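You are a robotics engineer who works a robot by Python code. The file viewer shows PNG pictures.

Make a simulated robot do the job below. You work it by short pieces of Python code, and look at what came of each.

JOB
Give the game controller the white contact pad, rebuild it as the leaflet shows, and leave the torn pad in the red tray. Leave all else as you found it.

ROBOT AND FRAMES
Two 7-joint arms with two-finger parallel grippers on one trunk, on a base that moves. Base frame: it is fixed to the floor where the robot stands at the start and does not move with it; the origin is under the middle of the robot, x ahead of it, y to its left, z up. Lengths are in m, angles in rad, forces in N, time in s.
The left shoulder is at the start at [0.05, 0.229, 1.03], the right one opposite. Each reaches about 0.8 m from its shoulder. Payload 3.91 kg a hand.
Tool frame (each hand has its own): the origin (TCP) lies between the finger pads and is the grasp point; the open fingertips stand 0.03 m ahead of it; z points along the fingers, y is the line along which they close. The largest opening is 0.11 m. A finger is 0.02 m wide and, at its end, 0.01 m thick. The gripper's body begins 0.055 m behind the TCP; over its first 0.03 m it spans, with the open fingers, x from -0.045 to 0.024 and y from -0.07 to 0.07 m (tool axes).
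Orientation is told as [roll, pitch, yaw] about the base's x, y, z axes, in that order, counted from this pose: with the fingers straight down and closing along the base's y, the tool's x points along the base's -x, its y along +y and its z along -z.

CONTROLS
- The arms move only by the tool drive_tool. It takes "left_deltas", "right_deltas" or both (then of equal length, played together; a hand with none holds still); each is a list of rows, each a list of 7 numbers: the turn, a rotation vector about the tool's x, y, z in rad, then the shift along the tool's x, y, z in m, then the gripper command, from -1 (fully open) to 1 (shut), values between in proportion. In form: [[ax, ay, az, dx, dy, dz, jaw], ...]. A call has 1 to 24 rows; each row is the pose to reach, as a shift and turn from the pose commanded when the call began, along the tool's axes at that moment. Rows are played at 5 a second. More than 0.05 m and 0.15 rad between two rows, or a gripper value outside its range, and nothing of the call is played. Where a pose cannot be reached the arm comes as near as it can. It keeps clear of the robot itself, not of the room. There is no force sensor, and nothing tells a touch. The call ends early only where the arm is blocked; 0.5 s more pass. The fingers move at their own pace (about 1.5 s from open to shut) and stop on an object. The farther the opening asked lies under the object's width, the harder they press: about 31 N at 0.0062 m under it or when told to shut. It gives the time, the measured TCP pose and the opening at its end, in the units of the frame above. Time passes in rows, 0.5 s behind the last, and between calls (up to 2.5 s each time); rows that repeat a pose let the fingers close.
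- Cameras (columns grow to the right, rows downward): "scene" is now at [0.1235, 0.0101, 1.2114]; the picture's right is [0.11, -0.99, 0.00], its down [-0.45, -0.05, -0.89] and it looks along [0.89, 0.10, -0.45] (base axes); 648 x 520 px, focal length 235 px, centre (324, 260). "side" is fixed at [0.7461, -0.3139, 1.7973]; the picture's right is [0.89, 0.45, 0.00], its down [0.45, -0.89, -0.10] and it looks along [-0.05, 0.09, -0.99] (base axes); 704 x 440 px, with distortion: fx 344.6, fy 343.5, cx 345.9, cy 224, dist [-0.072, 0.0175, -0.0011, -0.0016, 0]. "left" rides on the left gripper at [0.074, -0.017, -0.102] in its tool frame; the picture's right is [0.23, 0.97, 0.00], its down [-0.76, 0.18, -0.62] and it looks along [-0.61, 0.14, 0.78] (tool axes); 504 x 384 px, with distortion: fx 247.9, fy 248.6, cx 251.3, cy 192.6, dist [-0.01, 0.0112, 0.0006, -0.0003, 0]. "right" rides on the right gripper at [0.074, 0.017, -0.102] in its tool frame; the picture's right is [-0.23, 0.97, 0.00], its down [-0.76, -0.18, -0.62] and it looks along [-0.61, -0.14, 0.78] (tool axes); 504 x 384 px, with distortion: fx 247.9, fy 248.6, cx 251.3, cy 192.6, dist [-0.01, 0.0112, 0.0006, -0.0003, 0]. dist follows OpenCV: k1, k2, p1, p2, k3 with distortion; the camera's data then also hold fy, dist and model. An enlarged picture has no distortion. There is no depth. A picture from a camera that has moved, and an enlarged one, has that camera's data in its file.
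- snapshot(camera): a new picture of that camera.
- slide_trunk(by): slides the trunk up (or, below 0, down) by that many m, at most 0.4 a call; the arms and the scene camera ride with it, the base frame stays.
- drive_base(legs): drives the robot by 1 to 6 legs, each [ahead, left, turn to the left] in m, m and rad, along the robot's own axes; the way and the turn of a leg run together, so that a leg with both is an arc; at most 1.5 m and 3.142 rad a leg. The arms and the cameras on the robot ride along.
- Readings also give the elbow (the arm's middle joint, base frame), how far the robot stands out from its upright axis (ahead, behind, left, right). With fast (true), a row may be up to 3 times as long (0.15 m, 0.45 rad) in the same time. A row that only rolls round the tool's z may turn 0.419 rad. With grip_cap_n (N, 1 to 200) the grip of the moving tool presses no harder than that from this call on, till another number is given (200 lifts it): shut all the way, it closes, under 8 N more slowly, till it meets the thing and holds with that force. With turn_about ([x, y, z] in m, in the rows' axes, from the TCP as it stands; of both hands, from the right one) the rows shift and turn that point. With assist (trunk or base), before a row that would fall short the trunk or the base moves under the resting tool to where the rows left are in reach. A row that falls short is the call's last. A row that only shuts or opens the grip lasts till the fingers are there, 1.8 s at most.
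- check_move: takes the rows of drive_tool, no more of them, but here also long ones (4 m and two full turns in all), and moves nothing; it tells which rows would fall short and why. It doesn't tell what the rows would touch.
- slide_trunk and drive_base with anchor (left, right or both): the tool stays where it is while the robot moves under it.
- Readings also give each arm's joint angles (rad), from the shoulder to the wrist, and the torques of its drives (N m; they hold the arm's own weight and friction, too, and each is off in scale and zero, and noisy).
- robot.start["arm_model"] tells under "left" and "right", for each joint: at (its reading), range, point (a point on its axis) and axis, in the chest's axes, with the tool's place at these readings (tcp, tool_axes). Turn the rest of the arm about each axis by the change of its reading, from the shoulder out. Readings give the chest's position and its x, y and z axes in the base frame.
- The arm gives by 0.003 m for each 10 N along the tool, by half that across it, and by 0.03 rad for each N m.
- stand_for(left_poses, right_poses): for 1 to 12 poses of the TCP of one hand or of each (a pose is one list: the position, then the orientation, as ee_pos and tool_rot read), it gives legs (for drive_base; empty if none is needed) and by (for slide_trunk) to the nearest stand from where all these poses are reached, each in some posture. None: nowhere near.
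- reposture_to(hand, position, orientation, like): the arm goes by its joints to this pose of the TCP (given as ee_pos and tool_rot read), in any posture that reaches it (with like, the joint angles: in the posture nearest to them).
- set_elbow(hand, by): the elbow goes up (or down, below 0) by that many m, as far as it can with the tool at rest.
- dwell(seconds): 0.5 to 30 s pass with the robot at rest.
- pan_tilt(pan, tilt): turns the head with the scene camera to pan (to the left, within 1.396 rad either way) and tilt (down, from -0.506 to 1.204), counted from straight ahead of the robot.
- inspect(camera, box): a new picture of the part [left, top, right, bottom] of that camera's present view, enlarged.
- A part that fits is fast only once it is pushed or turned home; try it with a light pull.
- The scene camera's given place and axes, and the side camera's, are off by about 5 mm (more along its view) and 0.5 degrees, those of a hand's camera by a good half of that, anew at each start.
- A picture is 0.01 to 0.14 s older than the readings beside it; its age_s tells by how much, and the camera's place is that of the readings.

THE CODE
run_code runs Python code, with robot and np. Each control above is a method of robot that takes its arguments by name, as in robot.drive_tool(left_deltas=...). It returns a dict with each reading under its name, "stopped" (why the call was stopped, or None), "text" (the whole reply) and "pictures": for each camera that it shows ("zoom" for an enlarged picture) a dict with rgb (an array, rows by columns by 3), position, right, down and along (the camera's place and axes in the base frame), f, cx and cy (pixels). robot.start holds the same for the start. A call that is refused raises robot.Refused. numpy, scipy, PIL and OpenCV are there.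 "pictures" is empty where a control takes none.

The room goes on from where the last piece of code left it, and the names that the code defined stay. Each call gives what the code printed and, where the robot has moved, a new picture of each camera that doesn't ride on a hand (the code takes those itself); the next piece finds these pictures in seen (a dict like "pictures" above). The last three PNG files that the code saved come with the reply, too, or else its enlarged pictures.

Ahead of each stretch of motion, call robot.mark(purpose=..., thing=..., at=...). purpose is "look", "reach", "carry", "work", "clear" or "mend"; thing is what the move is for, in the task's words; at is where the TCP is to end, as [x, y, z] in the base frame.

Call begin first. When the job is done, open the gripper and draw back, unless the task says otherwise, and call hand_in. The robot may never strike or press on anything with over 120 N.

Request:
begin()

```text
The code runs in /workdir/runs/start0.
time: 0.0
left_ee_pos: [0.3428, 0.0842, 0.949]
left_tool_rot: [-0.002, 0.0, 0.003]
left_opening: 0.1102
left_joint angles: [1.566, 0.52, -1.185, 2.079, 1.761, -1.906, 1.592]
left_joint torques: [12.16, -0.11, 4.98, -0.15, 0.19, -0.03, 0.08]
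left_elbow: [0.3254, 0.3692, 1.0377]
right_ee_pos: [0.3787, -0.1726, 0.9292]
right_tool_rot: [-0.001, -0.001, 0.001]
right_opening: 0.1102
right_joint angles: [1.358, 0.75, -1.007, 2.073, -1.508, 2.011, -1.85]
right_joint torques: [9.52, 0.34, 4.71, 0.65, -0.11, -0.1, -0.2]
right_elbow: [0.2846, -0.4305, 0.9908]
trunk travel left (down, up): [-0.25, 0.253]
robot x, y, heading: [-0.0, 0.0018, -0.0]
stands out: [0.424, 0.295, 0.433, 0.498]
chest position: [-0.0003, -0.0001, 1.0294]
chest axes: [[1.0, 0.0, 0.0], [0.0, 1.0, 0.0], [0.0, 0.0, 1.0]]
head pan, tilt: [0.106, 0.469]
at 0 s; pictures: scene, side
```

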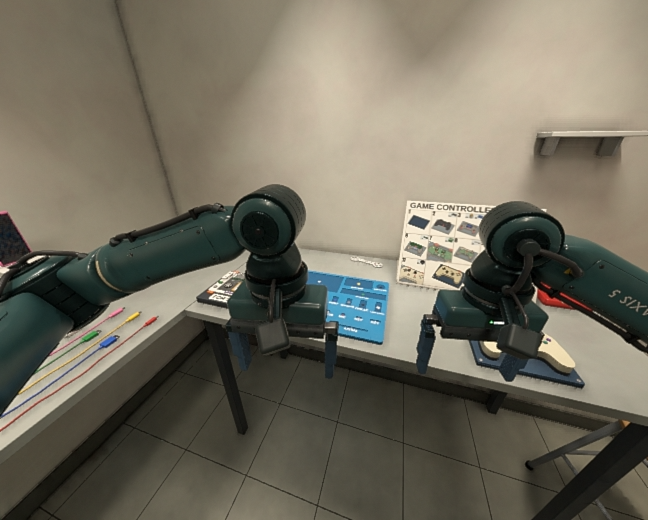

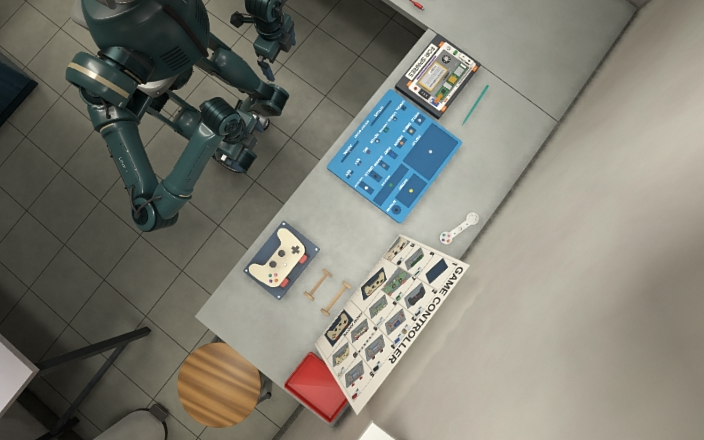

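```python
from PIL import Image
import os
print(os.getcwd())
print(robot.start.keys())
print(robot.start['arm_model'])
def save(p,name,scale=1):
    im=Image.fromarray(p['rgb'])
    if scale!=1: im=im.resize((int(im.width*scale),int(im.height*scale)),Image.LANCZOS)
    im.save(name)
r=robot.inspect(camera='side',box=[305,225,480,420]); print(r['text']); z1=r['pictures']['zoom']; print({k:v for k,v in z1.items() if k!='rgb'}, z1['rgb'].shape)
save(z1,'a1.png')
r=robot.inspect(camera='side',box=[235,210,365,325]); z2=r['pictures']['zoom']; save(z2,'a2.png')
r=robot.inspect(camera='side',box=[320,80,490,250]); z3=r['pictures']['zoom']; save(z3,'a3.png')
```

```text
/workdir/runs/start0
dict_keys(['stopped', 'text', 'time', 'left_ee_pos', 'left_tool_rot', 'left_opening', 'left_joint angles', 'left_joint torques', 'left_elbow', 'right_ee_pos', 'right_tool_rot', 'right_opening', 'right_joint angles', 'right_joint torques', 'right_elbow', 'trunk travel left (down, up)', 'robot x, y, heading', 'stands out', 'chest position', 'chest axes', 'head pan, tilt', 'pictures', 'arm_model'])
{'left': {'at': [1.56608, 0.52063, -1.18473, 2.07939, 1.76104, -1.90642, 1.59139], 'range': [[-1.15192, 2.96706], [-0.40143, 2.56563], [-2.56563, 2.56563], [0.03491, 2.51327], [-2.86234, 2.86234], [-2.00713, 2.00713], [-3.00197, 3.00197]], 'point': [[0.05, 0.1646, 0.0], [0.05, 0.229, 0.0], [0.1307, 0.2753, -0.0004], [0.3282, 0.3671, 0.0062], [0.3461, 0.2773, 0.0414], [0.3423, 0.0847, 0.1085], [0.3423, 0.0847, 0.0535]], 'axis': [[0.0, -1.0, 0.0], [0.0047, 0.0, 1.0], [-0.8675, -0.4974, 0.0041], [0.1829, -0.3266, -0.9273], [0.0184, 0.9442, -0.3289], [-0.9998, 0.0194, -0.0001], [-0.0001, -0.0005, 1.0]], 'slides': [False, False, False, False, False, False, False], 'tcp': [0.3423, 0.0848, -0.0815], 'tool_axes':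 [[-1.0, -0.0012, -0.0001], [-0.0012, 1.0, 0.0005], [0.0001, 0.0005, -1.0]]}, 'right': {'at': [1.35752, 0.75032, -1.00705, 2.07275, -1.50779, 2.00992, -1.84935], 'range': [[-1.15192, 2.96706], [-0.40143, 2.56563], [-2.56563, 2.56563], [0.03491, 2.51327], [-2.86234, 2.86234], [-2.00713, 2.00713], [-3.00197, 3.00197]], 'point': [[0.05, -0.1646, 0.0], [0.05, -0.229, 0.0], [0.1165, -0.2924, -0.0144], [0.2852, -0.428, -0.04], [0.3281, -0.3505, 0.002], [0.3789, -0.173, 0.0888], [0.3789, -0.173, 0.0338]], 'axis': [[0.0, -1.0, 0.0], [-0.2116, 0.0, -0.9774], [0.715, -0.6818, -0.1548], [-0.1772, -0.3908, 0.9032], [0.249, 0.8701, 0.4253], [-0.9614, 0.2751, 0.0001], [-0.0001, 0.0002, -1.0]], 'slides': [False, False, False, False, False, False, False], 'tcp': [0.3789, -0.1729, -0.1012], 'tool_axes': [[-1.0, 0.0001, 0.0001], [0.0001, 1.0, 0.0002], [-0.0001, 0.0002, -1.0]]}}
2.18 times; it has an f, cx and cy of its own
{'position': array([ 0.7461, -0.3139,  1.7973]), 'right': array([0.8915, 0.4531, 0.    ]), 'down': array([ 0.4506, -0.8865, -0.1049]), 'along': array([-0.0475,  0.0936, -0.9945]), 'f': 749.7, 'cx': 245.8, 'cy': -2.3, 'age_s': 0.019} (442, 704, 3)
at 0 s; pictures: a1.png, a2.png, a3.png
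```

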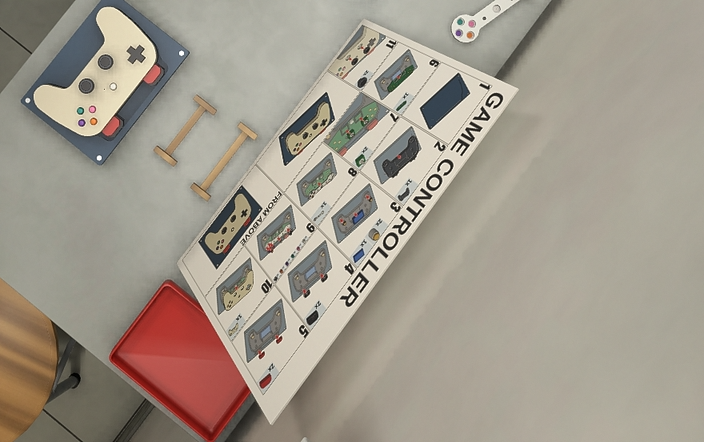

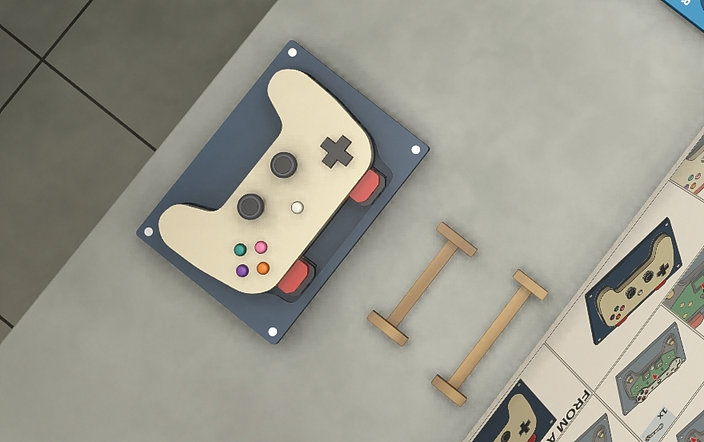

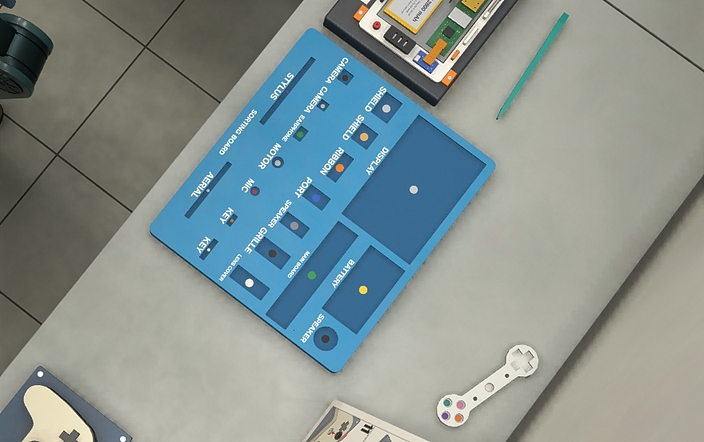

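```python
import cv2
def zoom(cam,box,name=None):
    r=robot.inspect(camera=cam,box=box); z=r['pictures']['zoom']
    if name: save(z,name)
    return z
zs=[]
for i,b in enumerate([[365,230,480,302],[335,280,450,352],[305,330,420,402]]):
    z=zoom('side',b); zs.append(z)
    im=Image.fromarray(z['rgb']).rotate(122,Image.BICUBIC,expand=True); im=im.resize((int(im.width*1.5),int(im.height*1.5)),Image.LANCZOS); im.save(f'b{i}.png')
```

```text
at 0 s; pictures: b0.png, b1.png, b2.png
```

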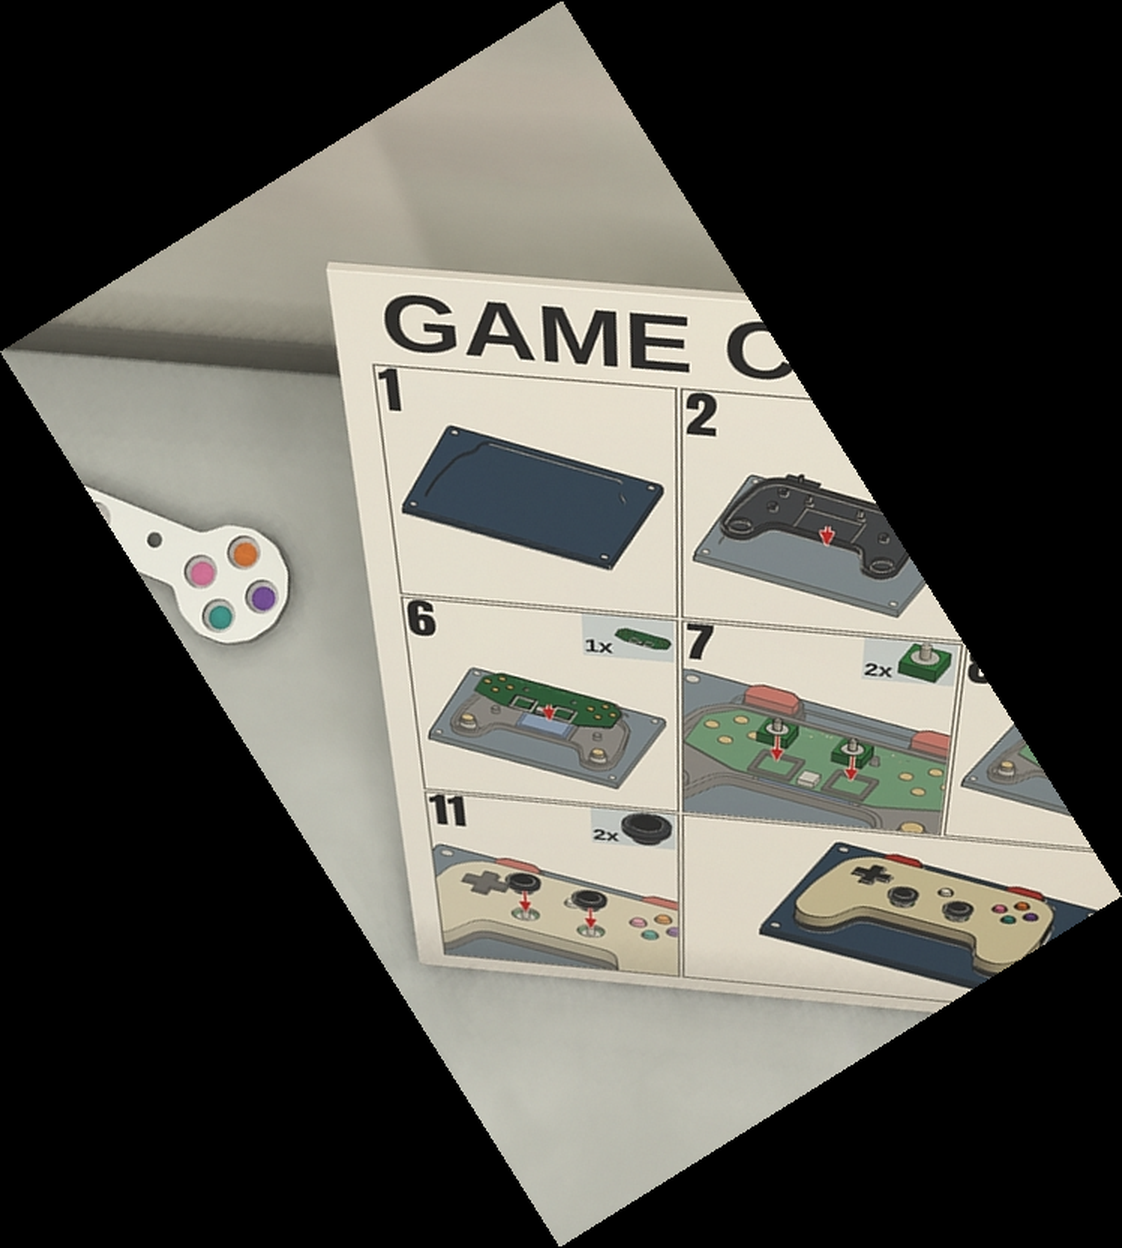

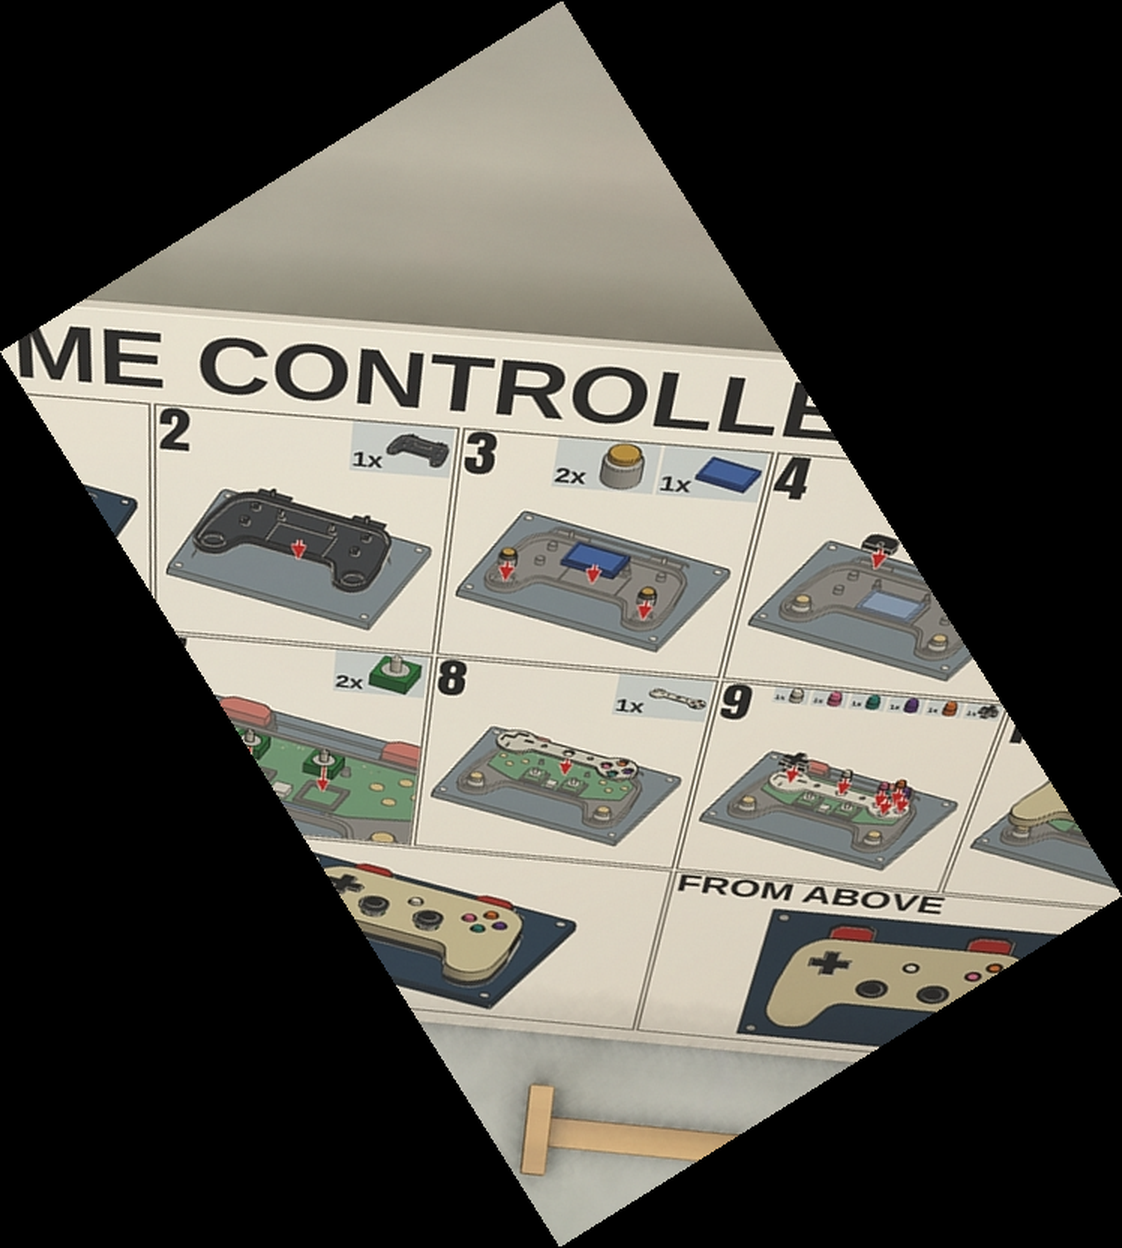

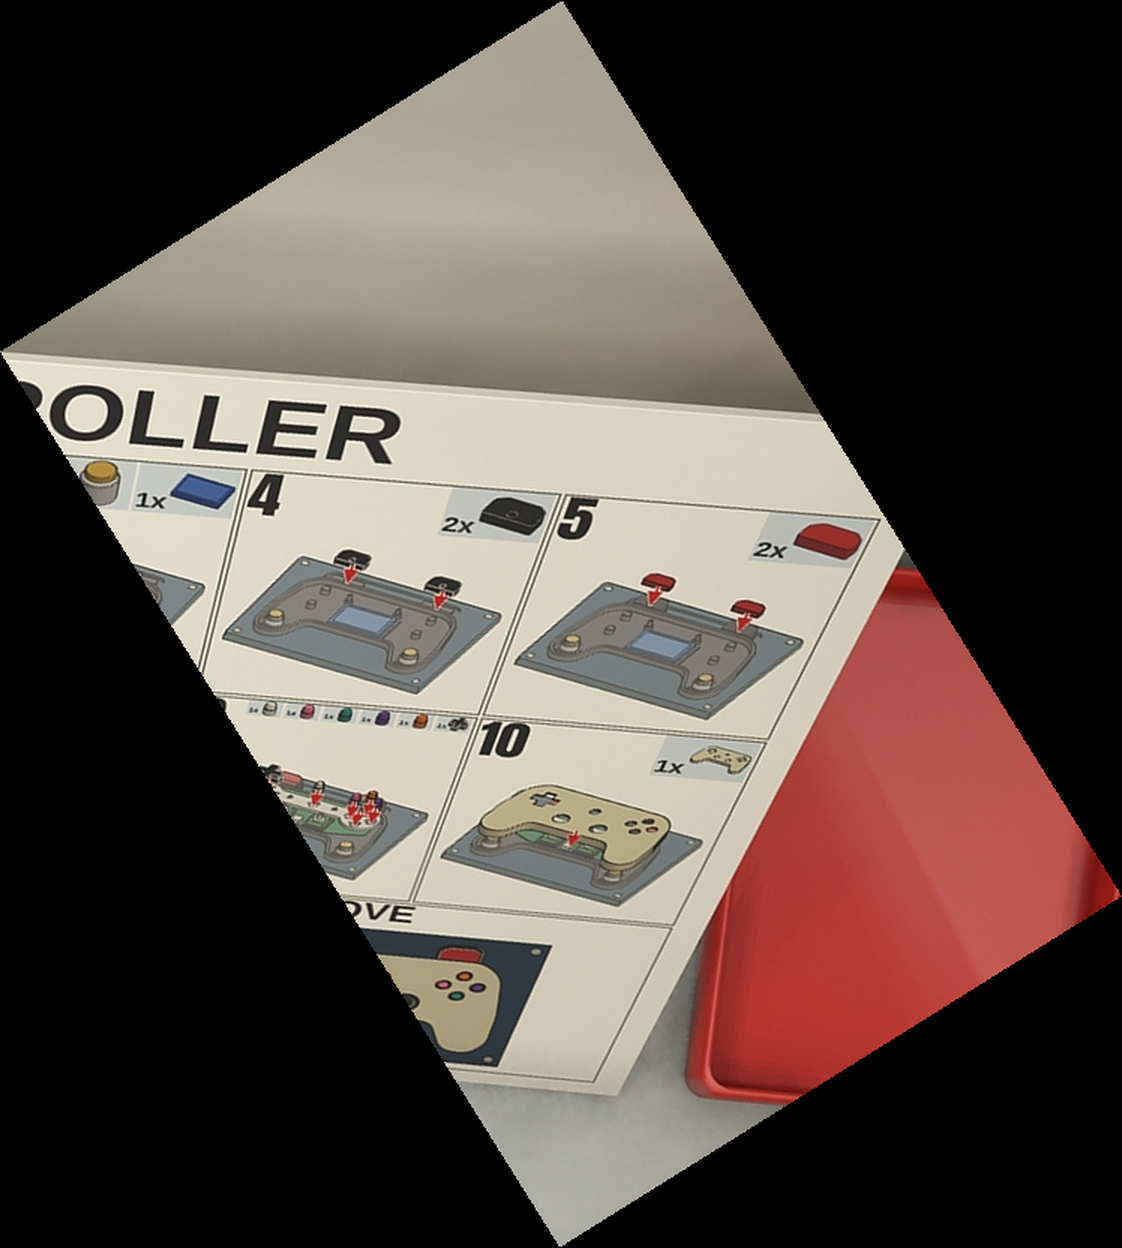

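```python
zc=zoom('side',[240,218,325,303],'c0.png')
zp=zoom('side',[425,200,495,255],'c1.png')
zsc=zoom('scene',[460,300,600,400],'c2.png')
for z in (zc,zp,zsc): print({k:v for k,v in z.items() if k!='rgb'}, z['rgb'].shape)
```

```text
{'position': array([ 0.7461, -0.3139,  1.7973]), 'right': array([0.8915, 0.4531, 0.    ]), 'down': array([ 0.4506, -0.8865, -0.1049]), 'along': array([-0.0475,  0.0936, -0.9945]), 'f': 1768.0, 'cx': 679.7, 'cy': 30.6, 'age_s': 0.019} (442, 704, 3)
{'position': array([ 0.7461, -0.3139,  1.7973]), 'right': array([0.8915, 0.4531, 0.    ]), 'down': array([ 0.4506, -0.8865, -0.1049]), 'along': array([-0.0475,  0.0936, -0.9945]), 'f': 2715.4, 'cx': -558.1, 'cy': 192.1, 'age_s': 0.019} (442, 704, 3)
{'position': array([0.1235, 0.0101, 1.2114]), 'right': array([ 0.1068, -0.9943,  0.    ]), 'down': array([-0.4491, -0.0483, -0.8922]), 'along': array([ 0.8871,  0.0953, -0.4517]), 'f': 1086.2, 'cx': -629.5, 'cy': -156.6, 'age_s': 0.036} (520, 648, 3)
at 0 s; pictures: c0.png, c1.png, c2.png
```

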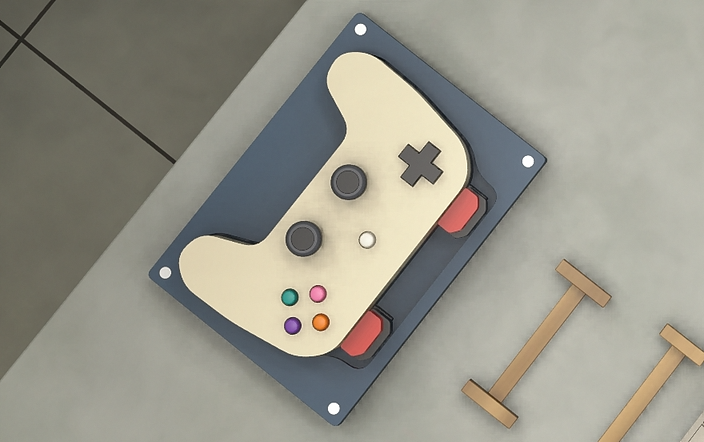

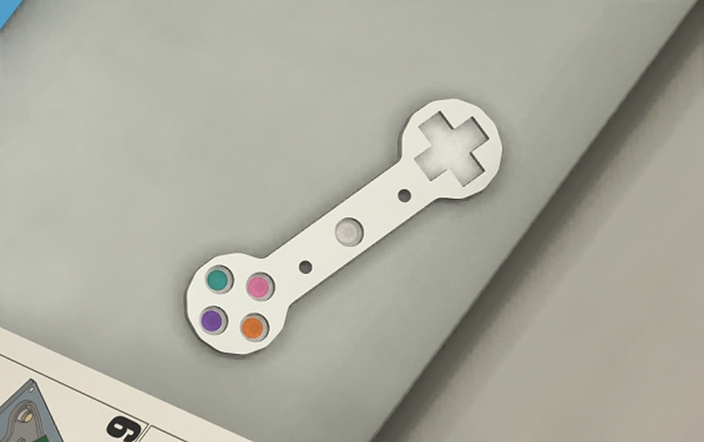

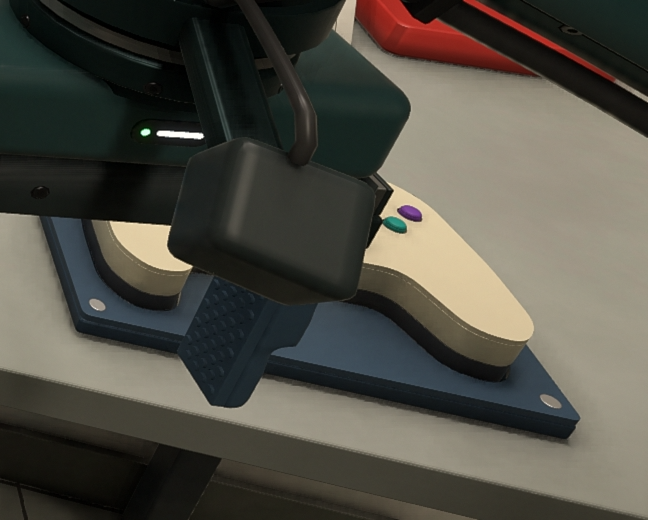

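```python
np.set_printoptions(precision=4,suppress=True,linewidth=150)
def ray(p,uv):
    u,v=uv
    if 'dist' in p and p.get('dist') is not None:
        K=np.array([[p['f'],0,p['cx']],[0,p.get('fy',p['f']),p['cy']],[0,0,1.]])
        x,y=cv2.undistortPoints(np.array([[[u,v]]],float),K,np.array(p['dist'],float))[0,0]
    else:
        x,y=(u-p['cx'])/p['f'],(v-p['cy'])/p['f']
    d=x*np.array(p['right'])+y*np.array(p['down'])+np.array(p['along'])
    return np.array(p['position'],float),d/np.linalg.norm(d)
def onz(p,uv,z):
    o,d=ray(p,uv); return o+d*(z-o[2])/d[2]
def tri(obs):
    A=np.zeros((3,3));b=np.zeros(3)
    rs=[ray(p,uv) for p,uv in obs]
    for o,d in rs:
        M=np.eye(3)-np.outer(d,d);A+=M;b+=M@o
    x=np.linalg.solve(A,b)
    return x,[float(np.linalg.norm(np.cross(x-o,d))) for o,d in rs]
def proj(p,X):
    X=np.array(X,float)-p['position']
    c=np.array([X@p['right'],X@p['down'],X@p['along']])
    if 'dist' in p and p.get('dist') is not None:
        K=np.array([[p['f'],0,p['cx']],[0,p.get('fy',p['f']),p['cy']],[0,0,1.]])
        return cv2.projectPoints(c.reshape(1,3),np.zeros(3),np.zeros(3),K,np.array(p['dist'],float))[0].ravel()
    return np.array([p['cx']+p['f']*c[0]/c[2],p['cy']+p['f']*c[1]/c[2]])
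print(tri([(zc,(360.5,29.5)),(zsc,(97,305))]))
print(tri([(zc,(165,272.5)),(zsc,(550,401))]))
print(tri([(zc,(292,325.5)),(zsc,(411,212))]))
print(tri([(zc,(289,297)),(zsc,(395,224))]))
zsp=zoom('scene',[335,240,405,290],'c0.png')
zsl=zoom('scene',[390,190,510,300],'c1.png')
zh=zoom('right',[0,0,504,384])
r=robot.snapshot(camera='right'); save(r['pictures']['right'],'c2.png')
print({k:v for k,v in r['pictures']['right'].items() if k!='rgb'})
```

```text
(array([ 0.5304, -0.3018,  0.7714]), [0.0007472580134587326, 0.0007472580134587276])
(array([ 0.4965, -0.4764,  0.7724]), [0.00048040135653642493, 0.00048040135653655965])
(array([ 0.5803, -0.4658,  0.7999]), [0.0006019094078250218, 0.0006019094078251214])
(array([ 0.5713, -0.4527,  0.7994]), [0.0004933850689230137, 0.0004933850689232324])
{'position': array([ 0.3049, -0.1579,  1.0312]), 'right': array([0.2273, 0.9738, 0.0004]), 'down': array([ 0.7618, -0.1781,  0.6228]), 'along': array([ 0.6065, -0.1413, -0.7823]), 'f': 247.9, 'cx': 251.3, 'cy': 192.6, 'fy': 248.6, 'dist': array([-0.01  ,  0.0112,  0.0006, -0.0003,  0.    ]), 'model': 'radial', 'age_s': 0.03}
at 0 s; pictures: c0.png, c1.png, c2.png
```

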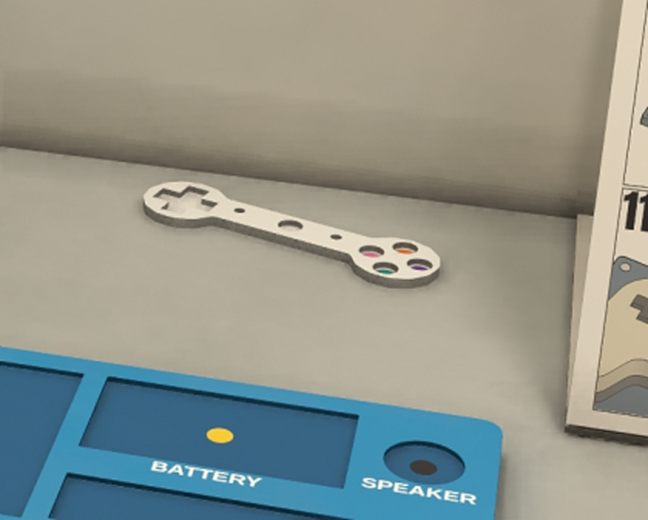

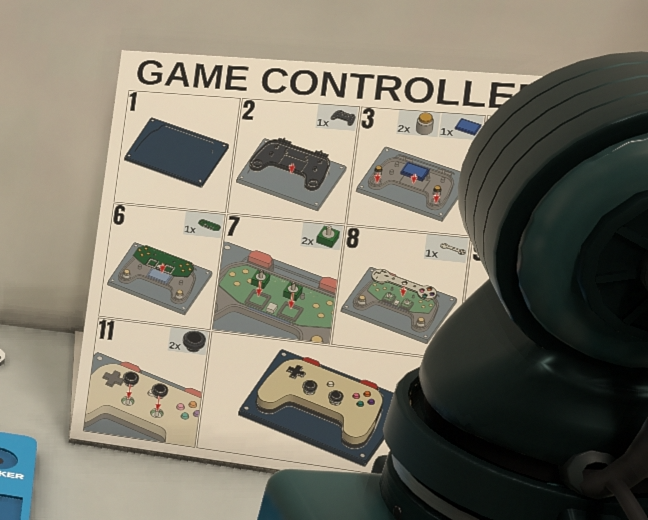

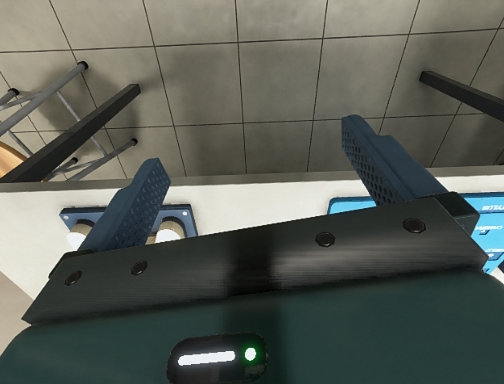

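```python
print(tri([(zp,(404,195.5)),(zsp,(239.5,210.5))]))
print(tri([(zp,(305.5,267)),(zsp,(336,237))]))
def ortho(p,z,x0,x1,y0,y1,res,grid=0.05,name=None,origin=(0,0),yaw=0):
    # picture: up = +x, left = +y  (in a frame at origin turned by yaw)
    xs=np.arange(x1,x0,-res); ys=np.arange(y1,y0,-res)
    Y,X=np.meshgrid(ys,xs)
    c,s=np.cos(yaw),np.sin(yaw)
    P=np.stack([origin[0]+c*X-s*Y,origin[1]+s*X+c*Y,np.full_like(X,z)],-1)-p['position']
    cx=P@p['right'];cy=P@p['down'];cz=P@p['along']
    a=cx/cz;b=cy/cz
    if p.get('dist') is not None:
        k1,k2,p1,p2,k3=p['dist'];r2=a*a+b*b;k=1+k1*r2+k2*r2*r2
        a,b=a*k+2*p1*a*b+p2*(r2+2*a*a),b*k+p1*(r2+2*b*b)+2*p2*a*b
    U=p['cx']+p['f']*a;V=p['cy']+p.get('fy',p['f'])*b
    im=cv2.remap(p['rgb'],U.astype(np.float32),V.astype(np.float32),cv2.INTER_CUBIC)
    im=np.ascontiguousarray(im)
    if grid:
        ov=im.copy()
        for x in np.arange(np.ceil(x0/grid)*grid,x1,grid):
            v=int(round((x1-x)/res));cv2.line(ov,(0,v),(im.shape[1],v),(255,255,0),1);cv2.putText(im,f'{x:.3f}',(2,v-2),0,0.4,(255,0,0),1);cv2.putText(ov,f'{x:.3f}',(2,v-2),0,0.4,(255,0,0),1)
        for y in np.arange(np.ceil(y0/grid)*grid,y1,grid):
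            u=int(round((y1-y)/res));cv2.line(ov,(u,0),(u,im.shape[0]),(255,255,0),1);cv2.putText(im,f'{y:.3f}',(u+2,12),0,0.4,(255,0,0),1);cv2.putText(ov,f'{y:.3f}',(u+2,12),0,0.4,(255,0,0),1)
        im=cv2.addWeighted(im,0.65,ov,0.35,0)
    if name: Image.fromarray(im).save(name)
    return im
zall=zoom('side',[180,20,520,440])
side0=robot.start['pictures']['side']
zall=zoom('side',[185,170,500,440])
ortho(zall,0.762,0.4,1.15,-0.8,0.15,0.0008,0.05,'c0.png');
```

```text
(array([ 1.026 , -0.0506,  0.762 ]), [3.194169244694668e-05, 3.1941692447172794e-05])
(array([ 1.0039, -0.0927,  0.7621]), [0.00010010416679663842, 0.0001001041667968209])
at 0 s; pictures: c0.png
```

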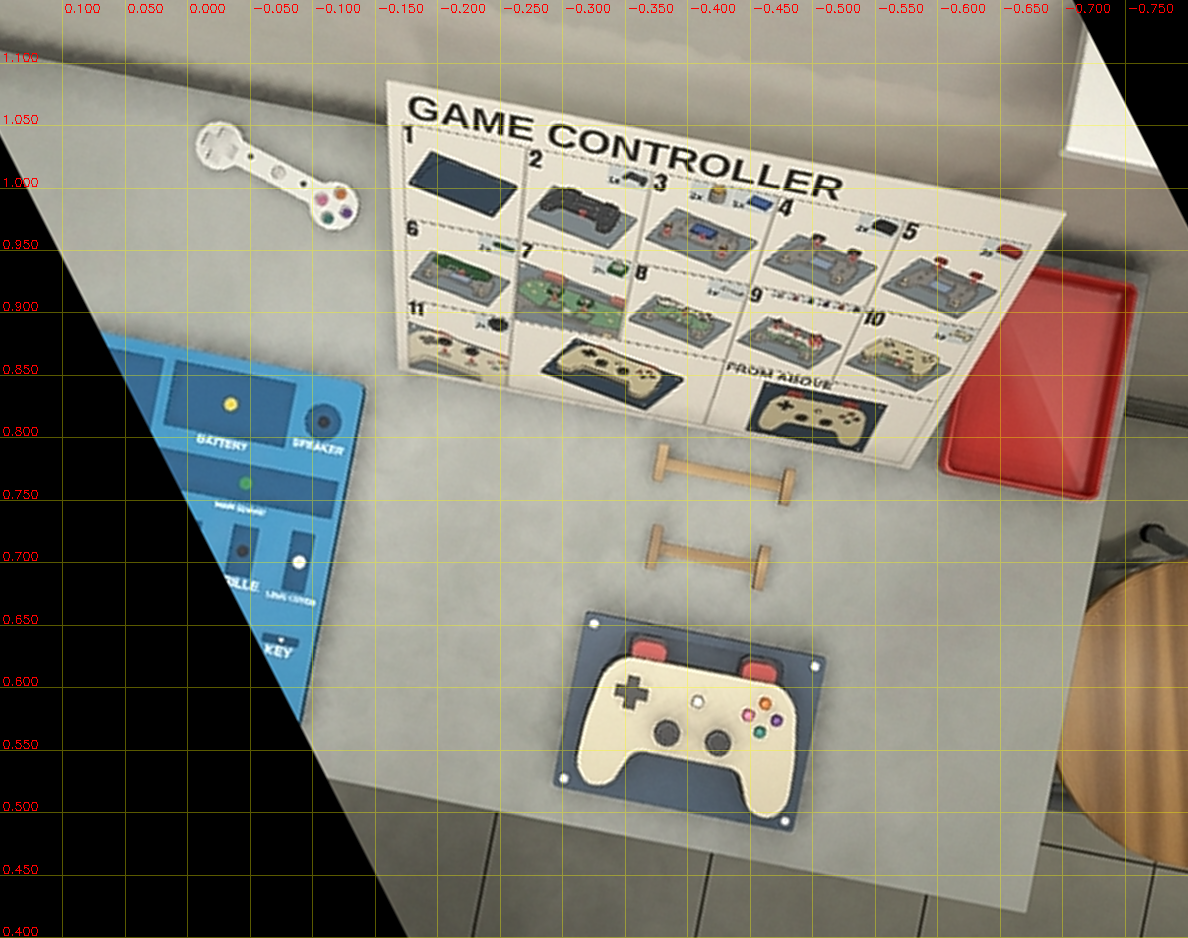

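```python
scr=[onz(zc,uv,0.772) for uv in [(360.5,29.5),(528,161),(333.5,408.5),(165,272.5)]]
print(np.array(scr)); C0=np.mean(scr,0); 
d=(scr[0]-scr[3]+scr[1]-scr[2])/2; d2=(scr[1]-scr[0]+scr[2]-scr[3])/2
print(C0,np.linalg.norm(d),np.linalg.norm(d2),np.arctan2(d[1],d[0])-np.pi/2,np.arctan2(d2[1],d2[0]))
YAW0=(np.arctan2(d[1],d[0])-np.pi/2)
ortho(zc,0.797,-0.08,0.08,-0.11,0.11,0.0002,0.01,'c0.png',origin=C0[:2],yaw=YAW0)
zr=zoom('side',[295,260,365,325],'c1.png')
for poses in [dict(right_poses=[[0.575,-0.40,0.82,0,0,-0.19],[0.575,-0.40,0.82,0,0,1.38],[0.83,-0.67,0.82,0,0,-0.19]],left_poses=[[1.015,-0.07,0.79,0,0,-0.48+1.57]]),
              dict(left_poses=[[1.015,-0.07,0.79,0,0,-0.48-1.57]]),dict(left_poses=[[1.015,-0.07,0.79,0,0,-0.48+1.57]]),
              dict(right_poses=[[1.015,-0.07,0.79,0,0,-0.48+1.57]]),
              dict(right_poses=[[0.575,-0.40,0.82,0,0,-0.19],[0.575,-0.40,0.82,0,0,1.38],[0.83,-0.67,0.82,0,0,-0.19]])]:
    try:
        r=robot.stand_for(**poses); print(r['text'])
    except Exception as e: print('ref',e)
```

```text
[[ 0.5309 -0.3012  0.772 ]
 [ 0.6533 -0.3248  0.772 ]
 [ 0.6193 -0.5     0.772 ]
 [ 0.4967 -0.4761  0.772 ]]
[ 0.575  -0.4005  0.772 ] 0.17835808108989717 0.12476584238013731 -0.19212385850882185 -0.1917961448539915
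legs: [[0.375, -0.15, 0.0], [0.0, 0.0, -0.262]]
by: -0.1
legs: [[0.3, -0.15, 0.0], [0.0, 0.0, -1.047]]
by: 0.0
legs: [[0.3, -0.15, 0.0], [0.0, 0.0, -1.047]]
by: 0.0
legs: [[0.375, 0.225, 0.0], [0.0, 0.0, 0.524]]
by: 0.0
legs: [[0.3, -0.375, 0.0]]
by: 0.0
at 0 s; pictures: scene, side, c0.png, c1.png
```

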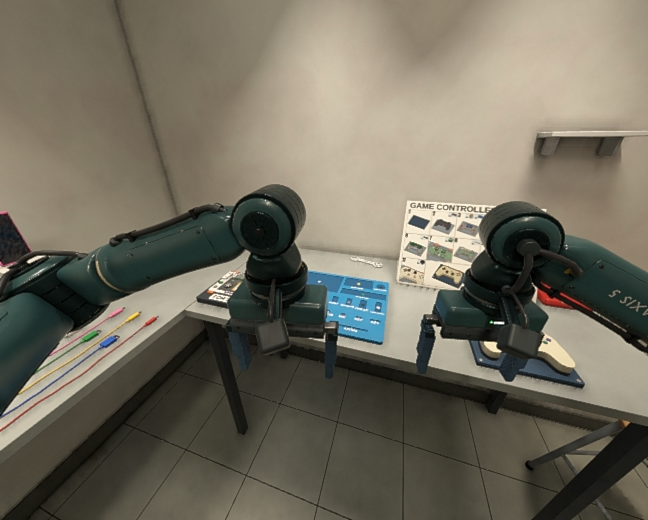

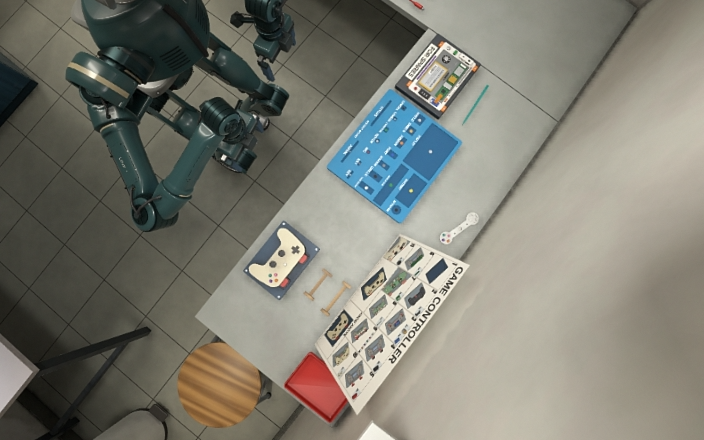

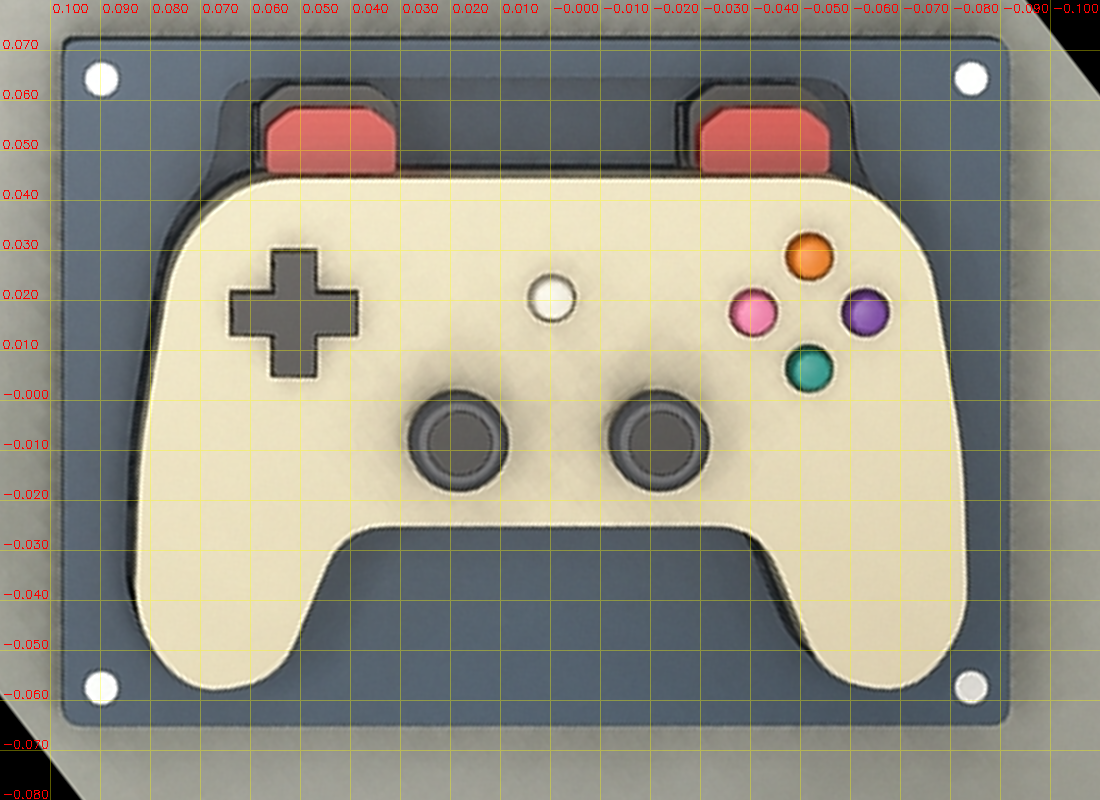

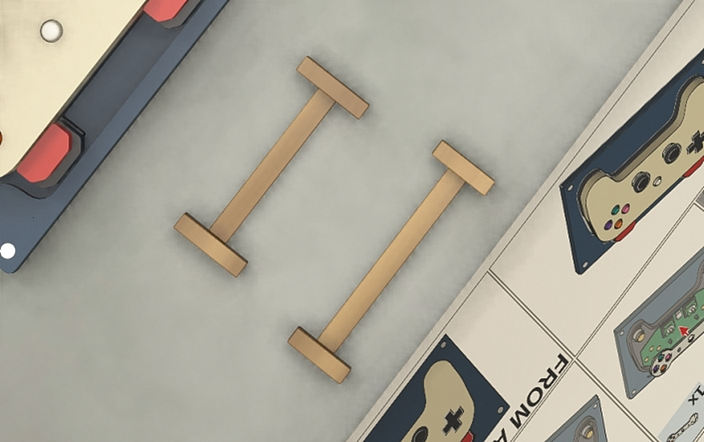

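```python
za=zoom('side',[180,340,400,440],'c0.png')
zb=zoom('scene',[380,330,648,520],'c1.png')
zt=zoom('side',[40,0,320,240],'c2.png')
```

```text
at 0 s; pictures: c0.png, c1.png, c2.png
```

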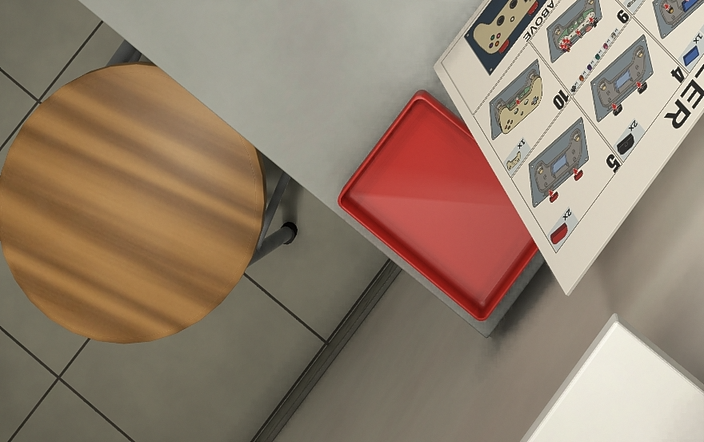

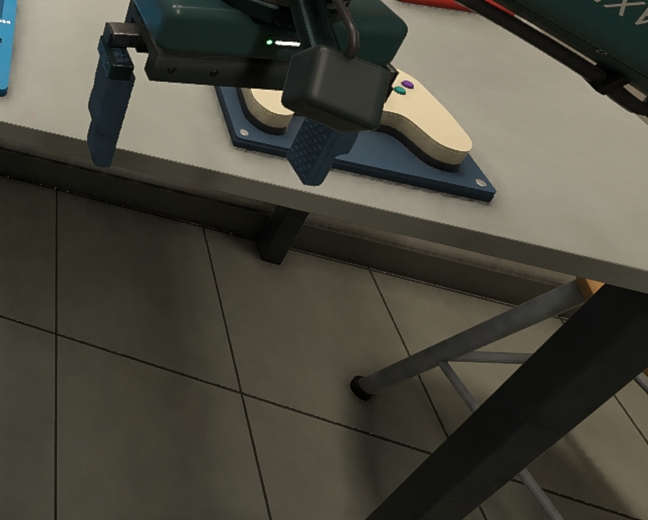

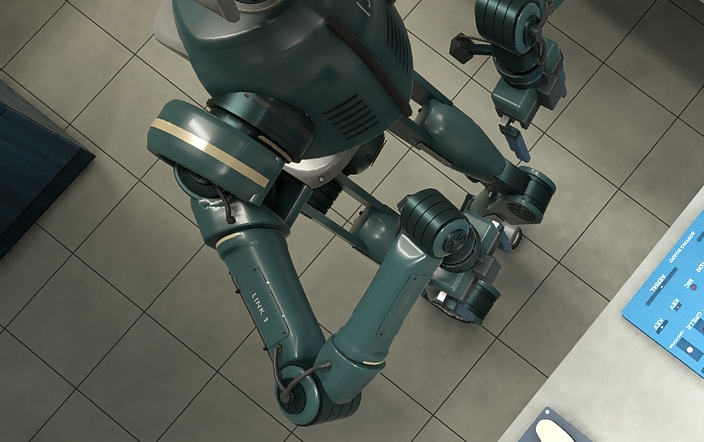

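```python
from scipy.spatial.transform import Rotation as Rot
from scipy.optimize import least_squares
TY=-0.19
def T(p):
    c,s=np.cos(TY),np.sin(TY); return np.array([c*p[0]+s*p[1],-s*p[0]+c*p[1],p[2]])
def Ti(p):
    c,s=np.cos(TY),np.sin(TY); return np.array([c*p[0]-s*p[1],s*p[0]+c*p[1],p[2]])
print('skirt floor side',T(onz(za,(388,260),0)),T(onz(za,(252,440),0)))
print('skirt floor scene',T(onz(zb,(57,190),0)),T(onz(zb,(370,268),0)))
print('table corner',T(onz(za,(489,337),0.758)))
print('table back near pad',T(onz(zp,(372,440),0.758)),T(onz(zp,(700,5),0.758)))
print('pad',T(onz(zp,(348.5,232),0.762)),T(onz(zp,(452,149),0.762)),T(onz(zp,(235.5,304),0.762)))
print('tray',[T(onz(za,uv,0.78)) for uv in [(422,90),(339,203),(483,320)]])
print('leaflet',tri([(z1,(518,88)),(zsl,(122,51))]),T(tri([(z1,(518,88)),(zsl,(122,51))])[0]),T(onz(za,(434,66),0.76)), T(onz(za,(568,295),1.01)))
print('front',T(onz(zc,(305,2),0.758)),T(onz(zc,(0,380),0.758)))
print('C0',T(C0))
AM=robot.start['arm_model']
def fk(hand,q,full=False):
    m=AM[hand];R=np.eye(3);t=np.zeros(3);pts=[]
    for i in range(7):
        a=np.array(m['axis'][i]);a/=np.linalg.norm(a);p=np.array(m['point'][i])
        pts.append(R@p+t)
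        Ri=Rot.from_rotvec(a*(q[i]-m['at'][i])).as_matrix()
        t=R@(p-Ri@p)+t;R=R@Ri
    pos=R@np.array(m['tcp'])+t;ax=R@np.array(m['tool_axes']).T
    return (pos,ax,pts) if full else (pos,ax)
print(fk('right',robot.start['right_joint angles']))
```

```text
skirt floor side [ 1.0585 -0.8869  0.    ] [ 1.0578 -1.2311  0.    ]
skirt floor scene [ 1.0726 -0.1413  0.    ] [ 1.079  -0.7539  0.    ]
table corner [ 1.0622 -0.5791  0.758 ]
table back near pad [1.0631 0.0617 0.758 ] [1.0653 0.2761 0.758 ]
pad [1.0085 0.1197 0.762 ] [1.0212 0.1701 0.762 ] [0.9906 0.0709 0.762 ]
tray [array([ 0.874 , -0.4381,  0.78  ]), array([ 0.8762, -0.5633,  0.78  ]), array([ 1.0432, -0.5622,  0.78  ])]
leaflet (array([ 1.0012, -0.1972,  1.0199]), [7.435774149456562e-05, 7.43577414946272e-05]) [ 1.0204 -0.0045  1.0199] [ 0.871  -0.4193  0.76  ] [ 1.0234 -0.4232  1.01  ]
front [ 0.539  -0.2033  0.758 ] [ 0.5386 -0.4827  0.758 ]
C0 [ 0.6403 -0.2847  0.772 ]
(array([ 0.3789, -0.173 , -0.101 ]), array([[-1.    , -0.001 ,  0.0004],
       [-0.001 ,  1.    , -0.0008],
       [-0.0004, -0.0008, -1.    ]]))
at 0 s; pictures: none, as the robot has not moved
```

```python
zsh=zoom('scene',[520,110,620,180],'c0.png')
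zg=zoom('scene',[210,230,370,390],'c1.png')
zg2=zoom('side',[215,0,320,90],'c2.png')
```

```text
at 0 s; pictures: c0.png, c1.png, c2.png
```

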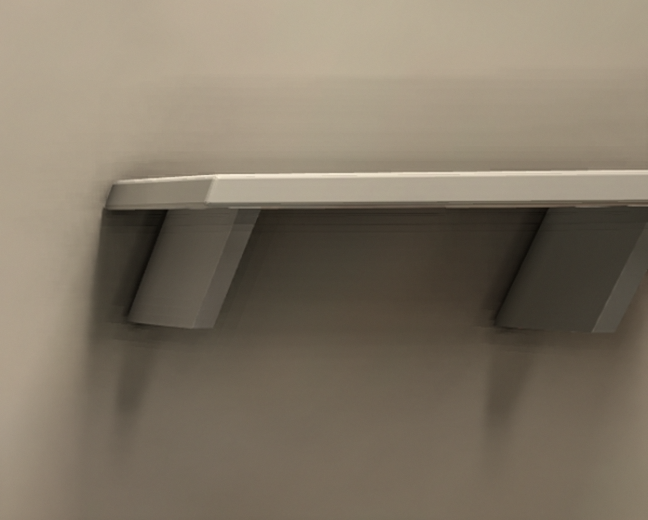

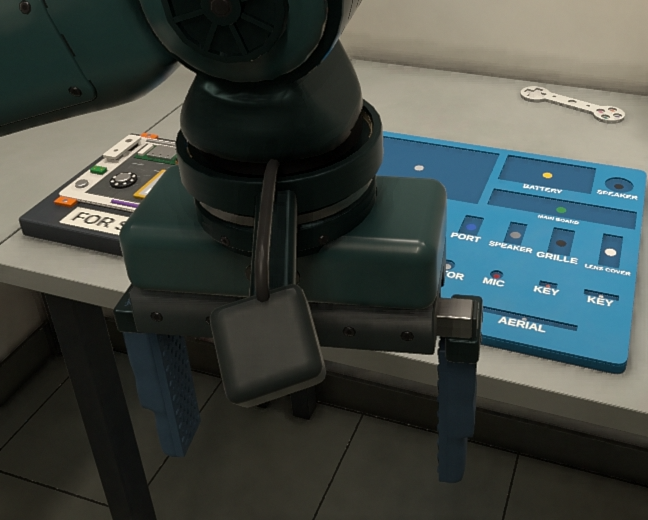

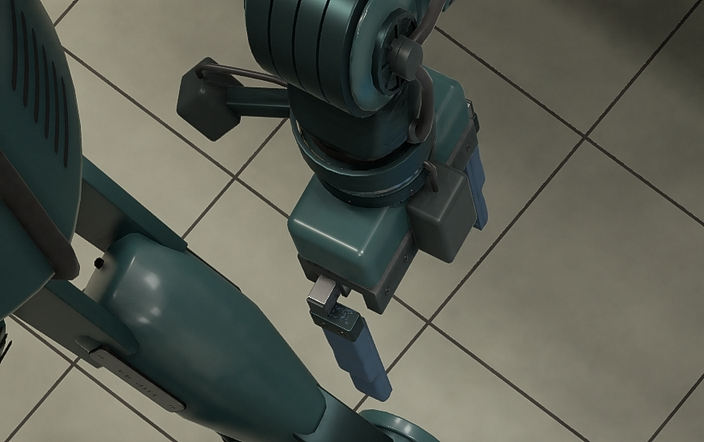

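```python
P,e=tri([(za,(615,315)),(zsh,(215,175))]);print(T(P),e)
# back corner: same w as the front corner
o,d=ray(zsh,(112,184));o=T(o);d=T(d);t=(T(P)[1]-o[1])/d[1];print('back',o+t*d)
Ltcp=np.array(robot.start['left_ee_pos'])
for uv in [(125,292),(434,315),(434,353),(120,240),(445,205)]:
    o,d=ray(zg,uv);t=(Ltcp[0]-0.024-o[0])/d[0];print(uv,o+t*d-Ltcp)
R0=np.array([[-1,0,0],[0,1,0],[0,0,-1.]])
def Rtool(rpy): return Rot.from_euler('xyz',rpy).as_matrix()@R0
def ik(hand,pos,R,q0,w=0.02):
    m=AM[hand];lo=np.array(m['range'])[:,0]+0.02;hi=np.array(m['range'])[:,1]-0.02
    q0=np.clip(q0,lo+1e-4,hi-1e-4)
    def f(q):
        p,A=fk(hand,q)
        return np.r_[(p-pos)*10,Rot.from_matrix(A@R.T).as_rotvec()*2,w*(q-q0)]
    s=least_squares(f,q0,bounds=(lo,hi));p,A=fk(hand,s.x)
    return s.x,np.linalg.norm(p-pos),np.linalg.norm(Rot.from_matrix(A@R.T).as_rotvec())
def test(hand,stand,cz,pts):
    q=np.array(AM[hand]['at'])
    for nm,(u,w,z,yaw) in pts:
        q1,e1,e2=ik(hand,np.array([u-stand[0],w-stand[1],z-cz]),Rtool([0,0,yaw]),q)
        print(hand,nm,np.round(q1,2),round(e1,4),round(e2,3),'elbow',np.round(fk(hand,q1,True)[2][3],2))
for stand,cz in [((0.25,-0.2),1.03),((0.36,-0.15),1.03)]:
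    print(stand,cz)
    test('right',stand,cz,[('c0',(0.64,-0.285,0.825,0)),('c90',(0.64,-0.285,0.825,1.57)),('c-90',(0.64,-0.285,0.825,-1.57)),('tray',(0.95,-0.5,0.81,1.57)),('tray0',(0.95,-0.5,0.81,0))])
    test('left',stand,cz,[('c0',(0.64,-0.285,0.825,0)),('c90',(0.64,-0.285,0.825,1.57)),('c-90',(0.64,-0.285,0.825,-1.57)),('pad',(1.008,0.12,0.79,-1.87))])
```

```text
[ 0.9821 -0.3436  1.2336] [2.9275100791576254e-05, 2.9275100791430154e-05]
back [ 1.0692 -0.3436  1.2325]
(125, 292) [-0.024   0.0562  0.0805]
(434, 315) [-0.024  -0.053   0.0807]
(434, 353) [-0.024  -0.0529  0.0634]
(120, 240) [-0.024   0.0536  0.1033]
(445, 205) [-0.024  -0.0564  0.1257]
(0.25, -0.2) 1.03
right c0 [ 1.22  0.52 -1.22  1.97 -1.79  1.84 -1.77] 0.0 0.0 elbow [ 0.31 -0.37 -0.09]
right c90 [ 1.92  0.46 -2.02  2.11 -1.57  1.2  -2.98] 0.0196 0.187 elbow [ 0.32 -0.35  0.09]
right c-90 [ 1.1   0.47 -1.09  1.97 -1.88  1.95 -0.23] 0.0 0.0 elbow [ 0.31 -0.35 -0.12]
right tray [ 1.9   0.52 -2.55  1.42 -2.14  0.49 -2.98] 0.0615 0.794 elbow [ 0.32 -0.37  0.07]
right tray0 [ 1.53  0.29 -1.62  0.4  -1.58  1.4  -2.98] 0.0258 0.134 elbow [ 0.35 -0.3  -0.01]
left c0 [ 1.43  0.01 -1.47  1.55  1.43 -1.67  1.53] 0.0 0.0 elbow [ 0.36  0.21 -0.04]
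left c90 [ 1.11 -0.08 -1.13  1.55  1.06 -1.99  2.98] 0.0004 0.003 elbow [ 0.33  0.19 -0.13]
left c-90 [ 1.46  0.01 -1.5   1.55  1.46 -1.63 -0.04] 0.0 0.0 elbow [ 0.36  0.21 -0.03]
left pad [ 1.48  0.19 -1.42  0.13  1.41 -1.24 -1.93] 0.0569 0.255 elbow [ 0.36  0.27 -0.03]
(0.36, -0.15) 1.03
right c0 [ 1.12  0.74 -1.18  2.43 -1.74  1.87 -1.53] 0.0 0.0 elbow [ 0.27 -0.42 -0.1 ]
right c90 [ 1.87  0.72 -1.93  2.45 -1.58  1.31 -2.98] 0.0051 0.04 elbow [ 0.29 -0.42  0.06]
right c-90 [ 1.01  0.7  -1.08  2.43 -1.77  1.95  0.02] 0.0 0.0 elbow [ 0.27 -0.42 -0.12]
right tray [ 2.01  0.73 -2.55  1.76 -2.16  0.74 -2.98] 0.0608 0.712 elbow [ 0.27 -0.43  0.09]
right tray0 [ 1.35  0.69 -1.22  1.   -1.83  1.65 -2.87] 0.0001 0.0 elbow [ 0.3  -0.41 -0.05]
left c0 [ 1.41 -0.17 -1.5   1.71  1.43 -1.69  1.87] 0.0 0.0 elbow [ 0.35  0.16 -0.05]
left c90 [ 0.93 -0.22 -1.15  1.67  0.94 -1.99  2.98] 0.0306 0.205 elbow [ 0.29  0.14 -0.17]
left c-90 [ 1.46 -0.17 -1.54  1.71  1.47 -1.64  0.3 ] 0.0 0.0 elbow [ 0.35  0.16 -0.03]
left pad [ 1.46  0.31 -1.47  0.5   1.47 -1.51 -1.68] 0.0002 0.001 elbow [ 0.35  0.31 -0.03]
at 0 s; pictures: none, as the robot has not moved
```

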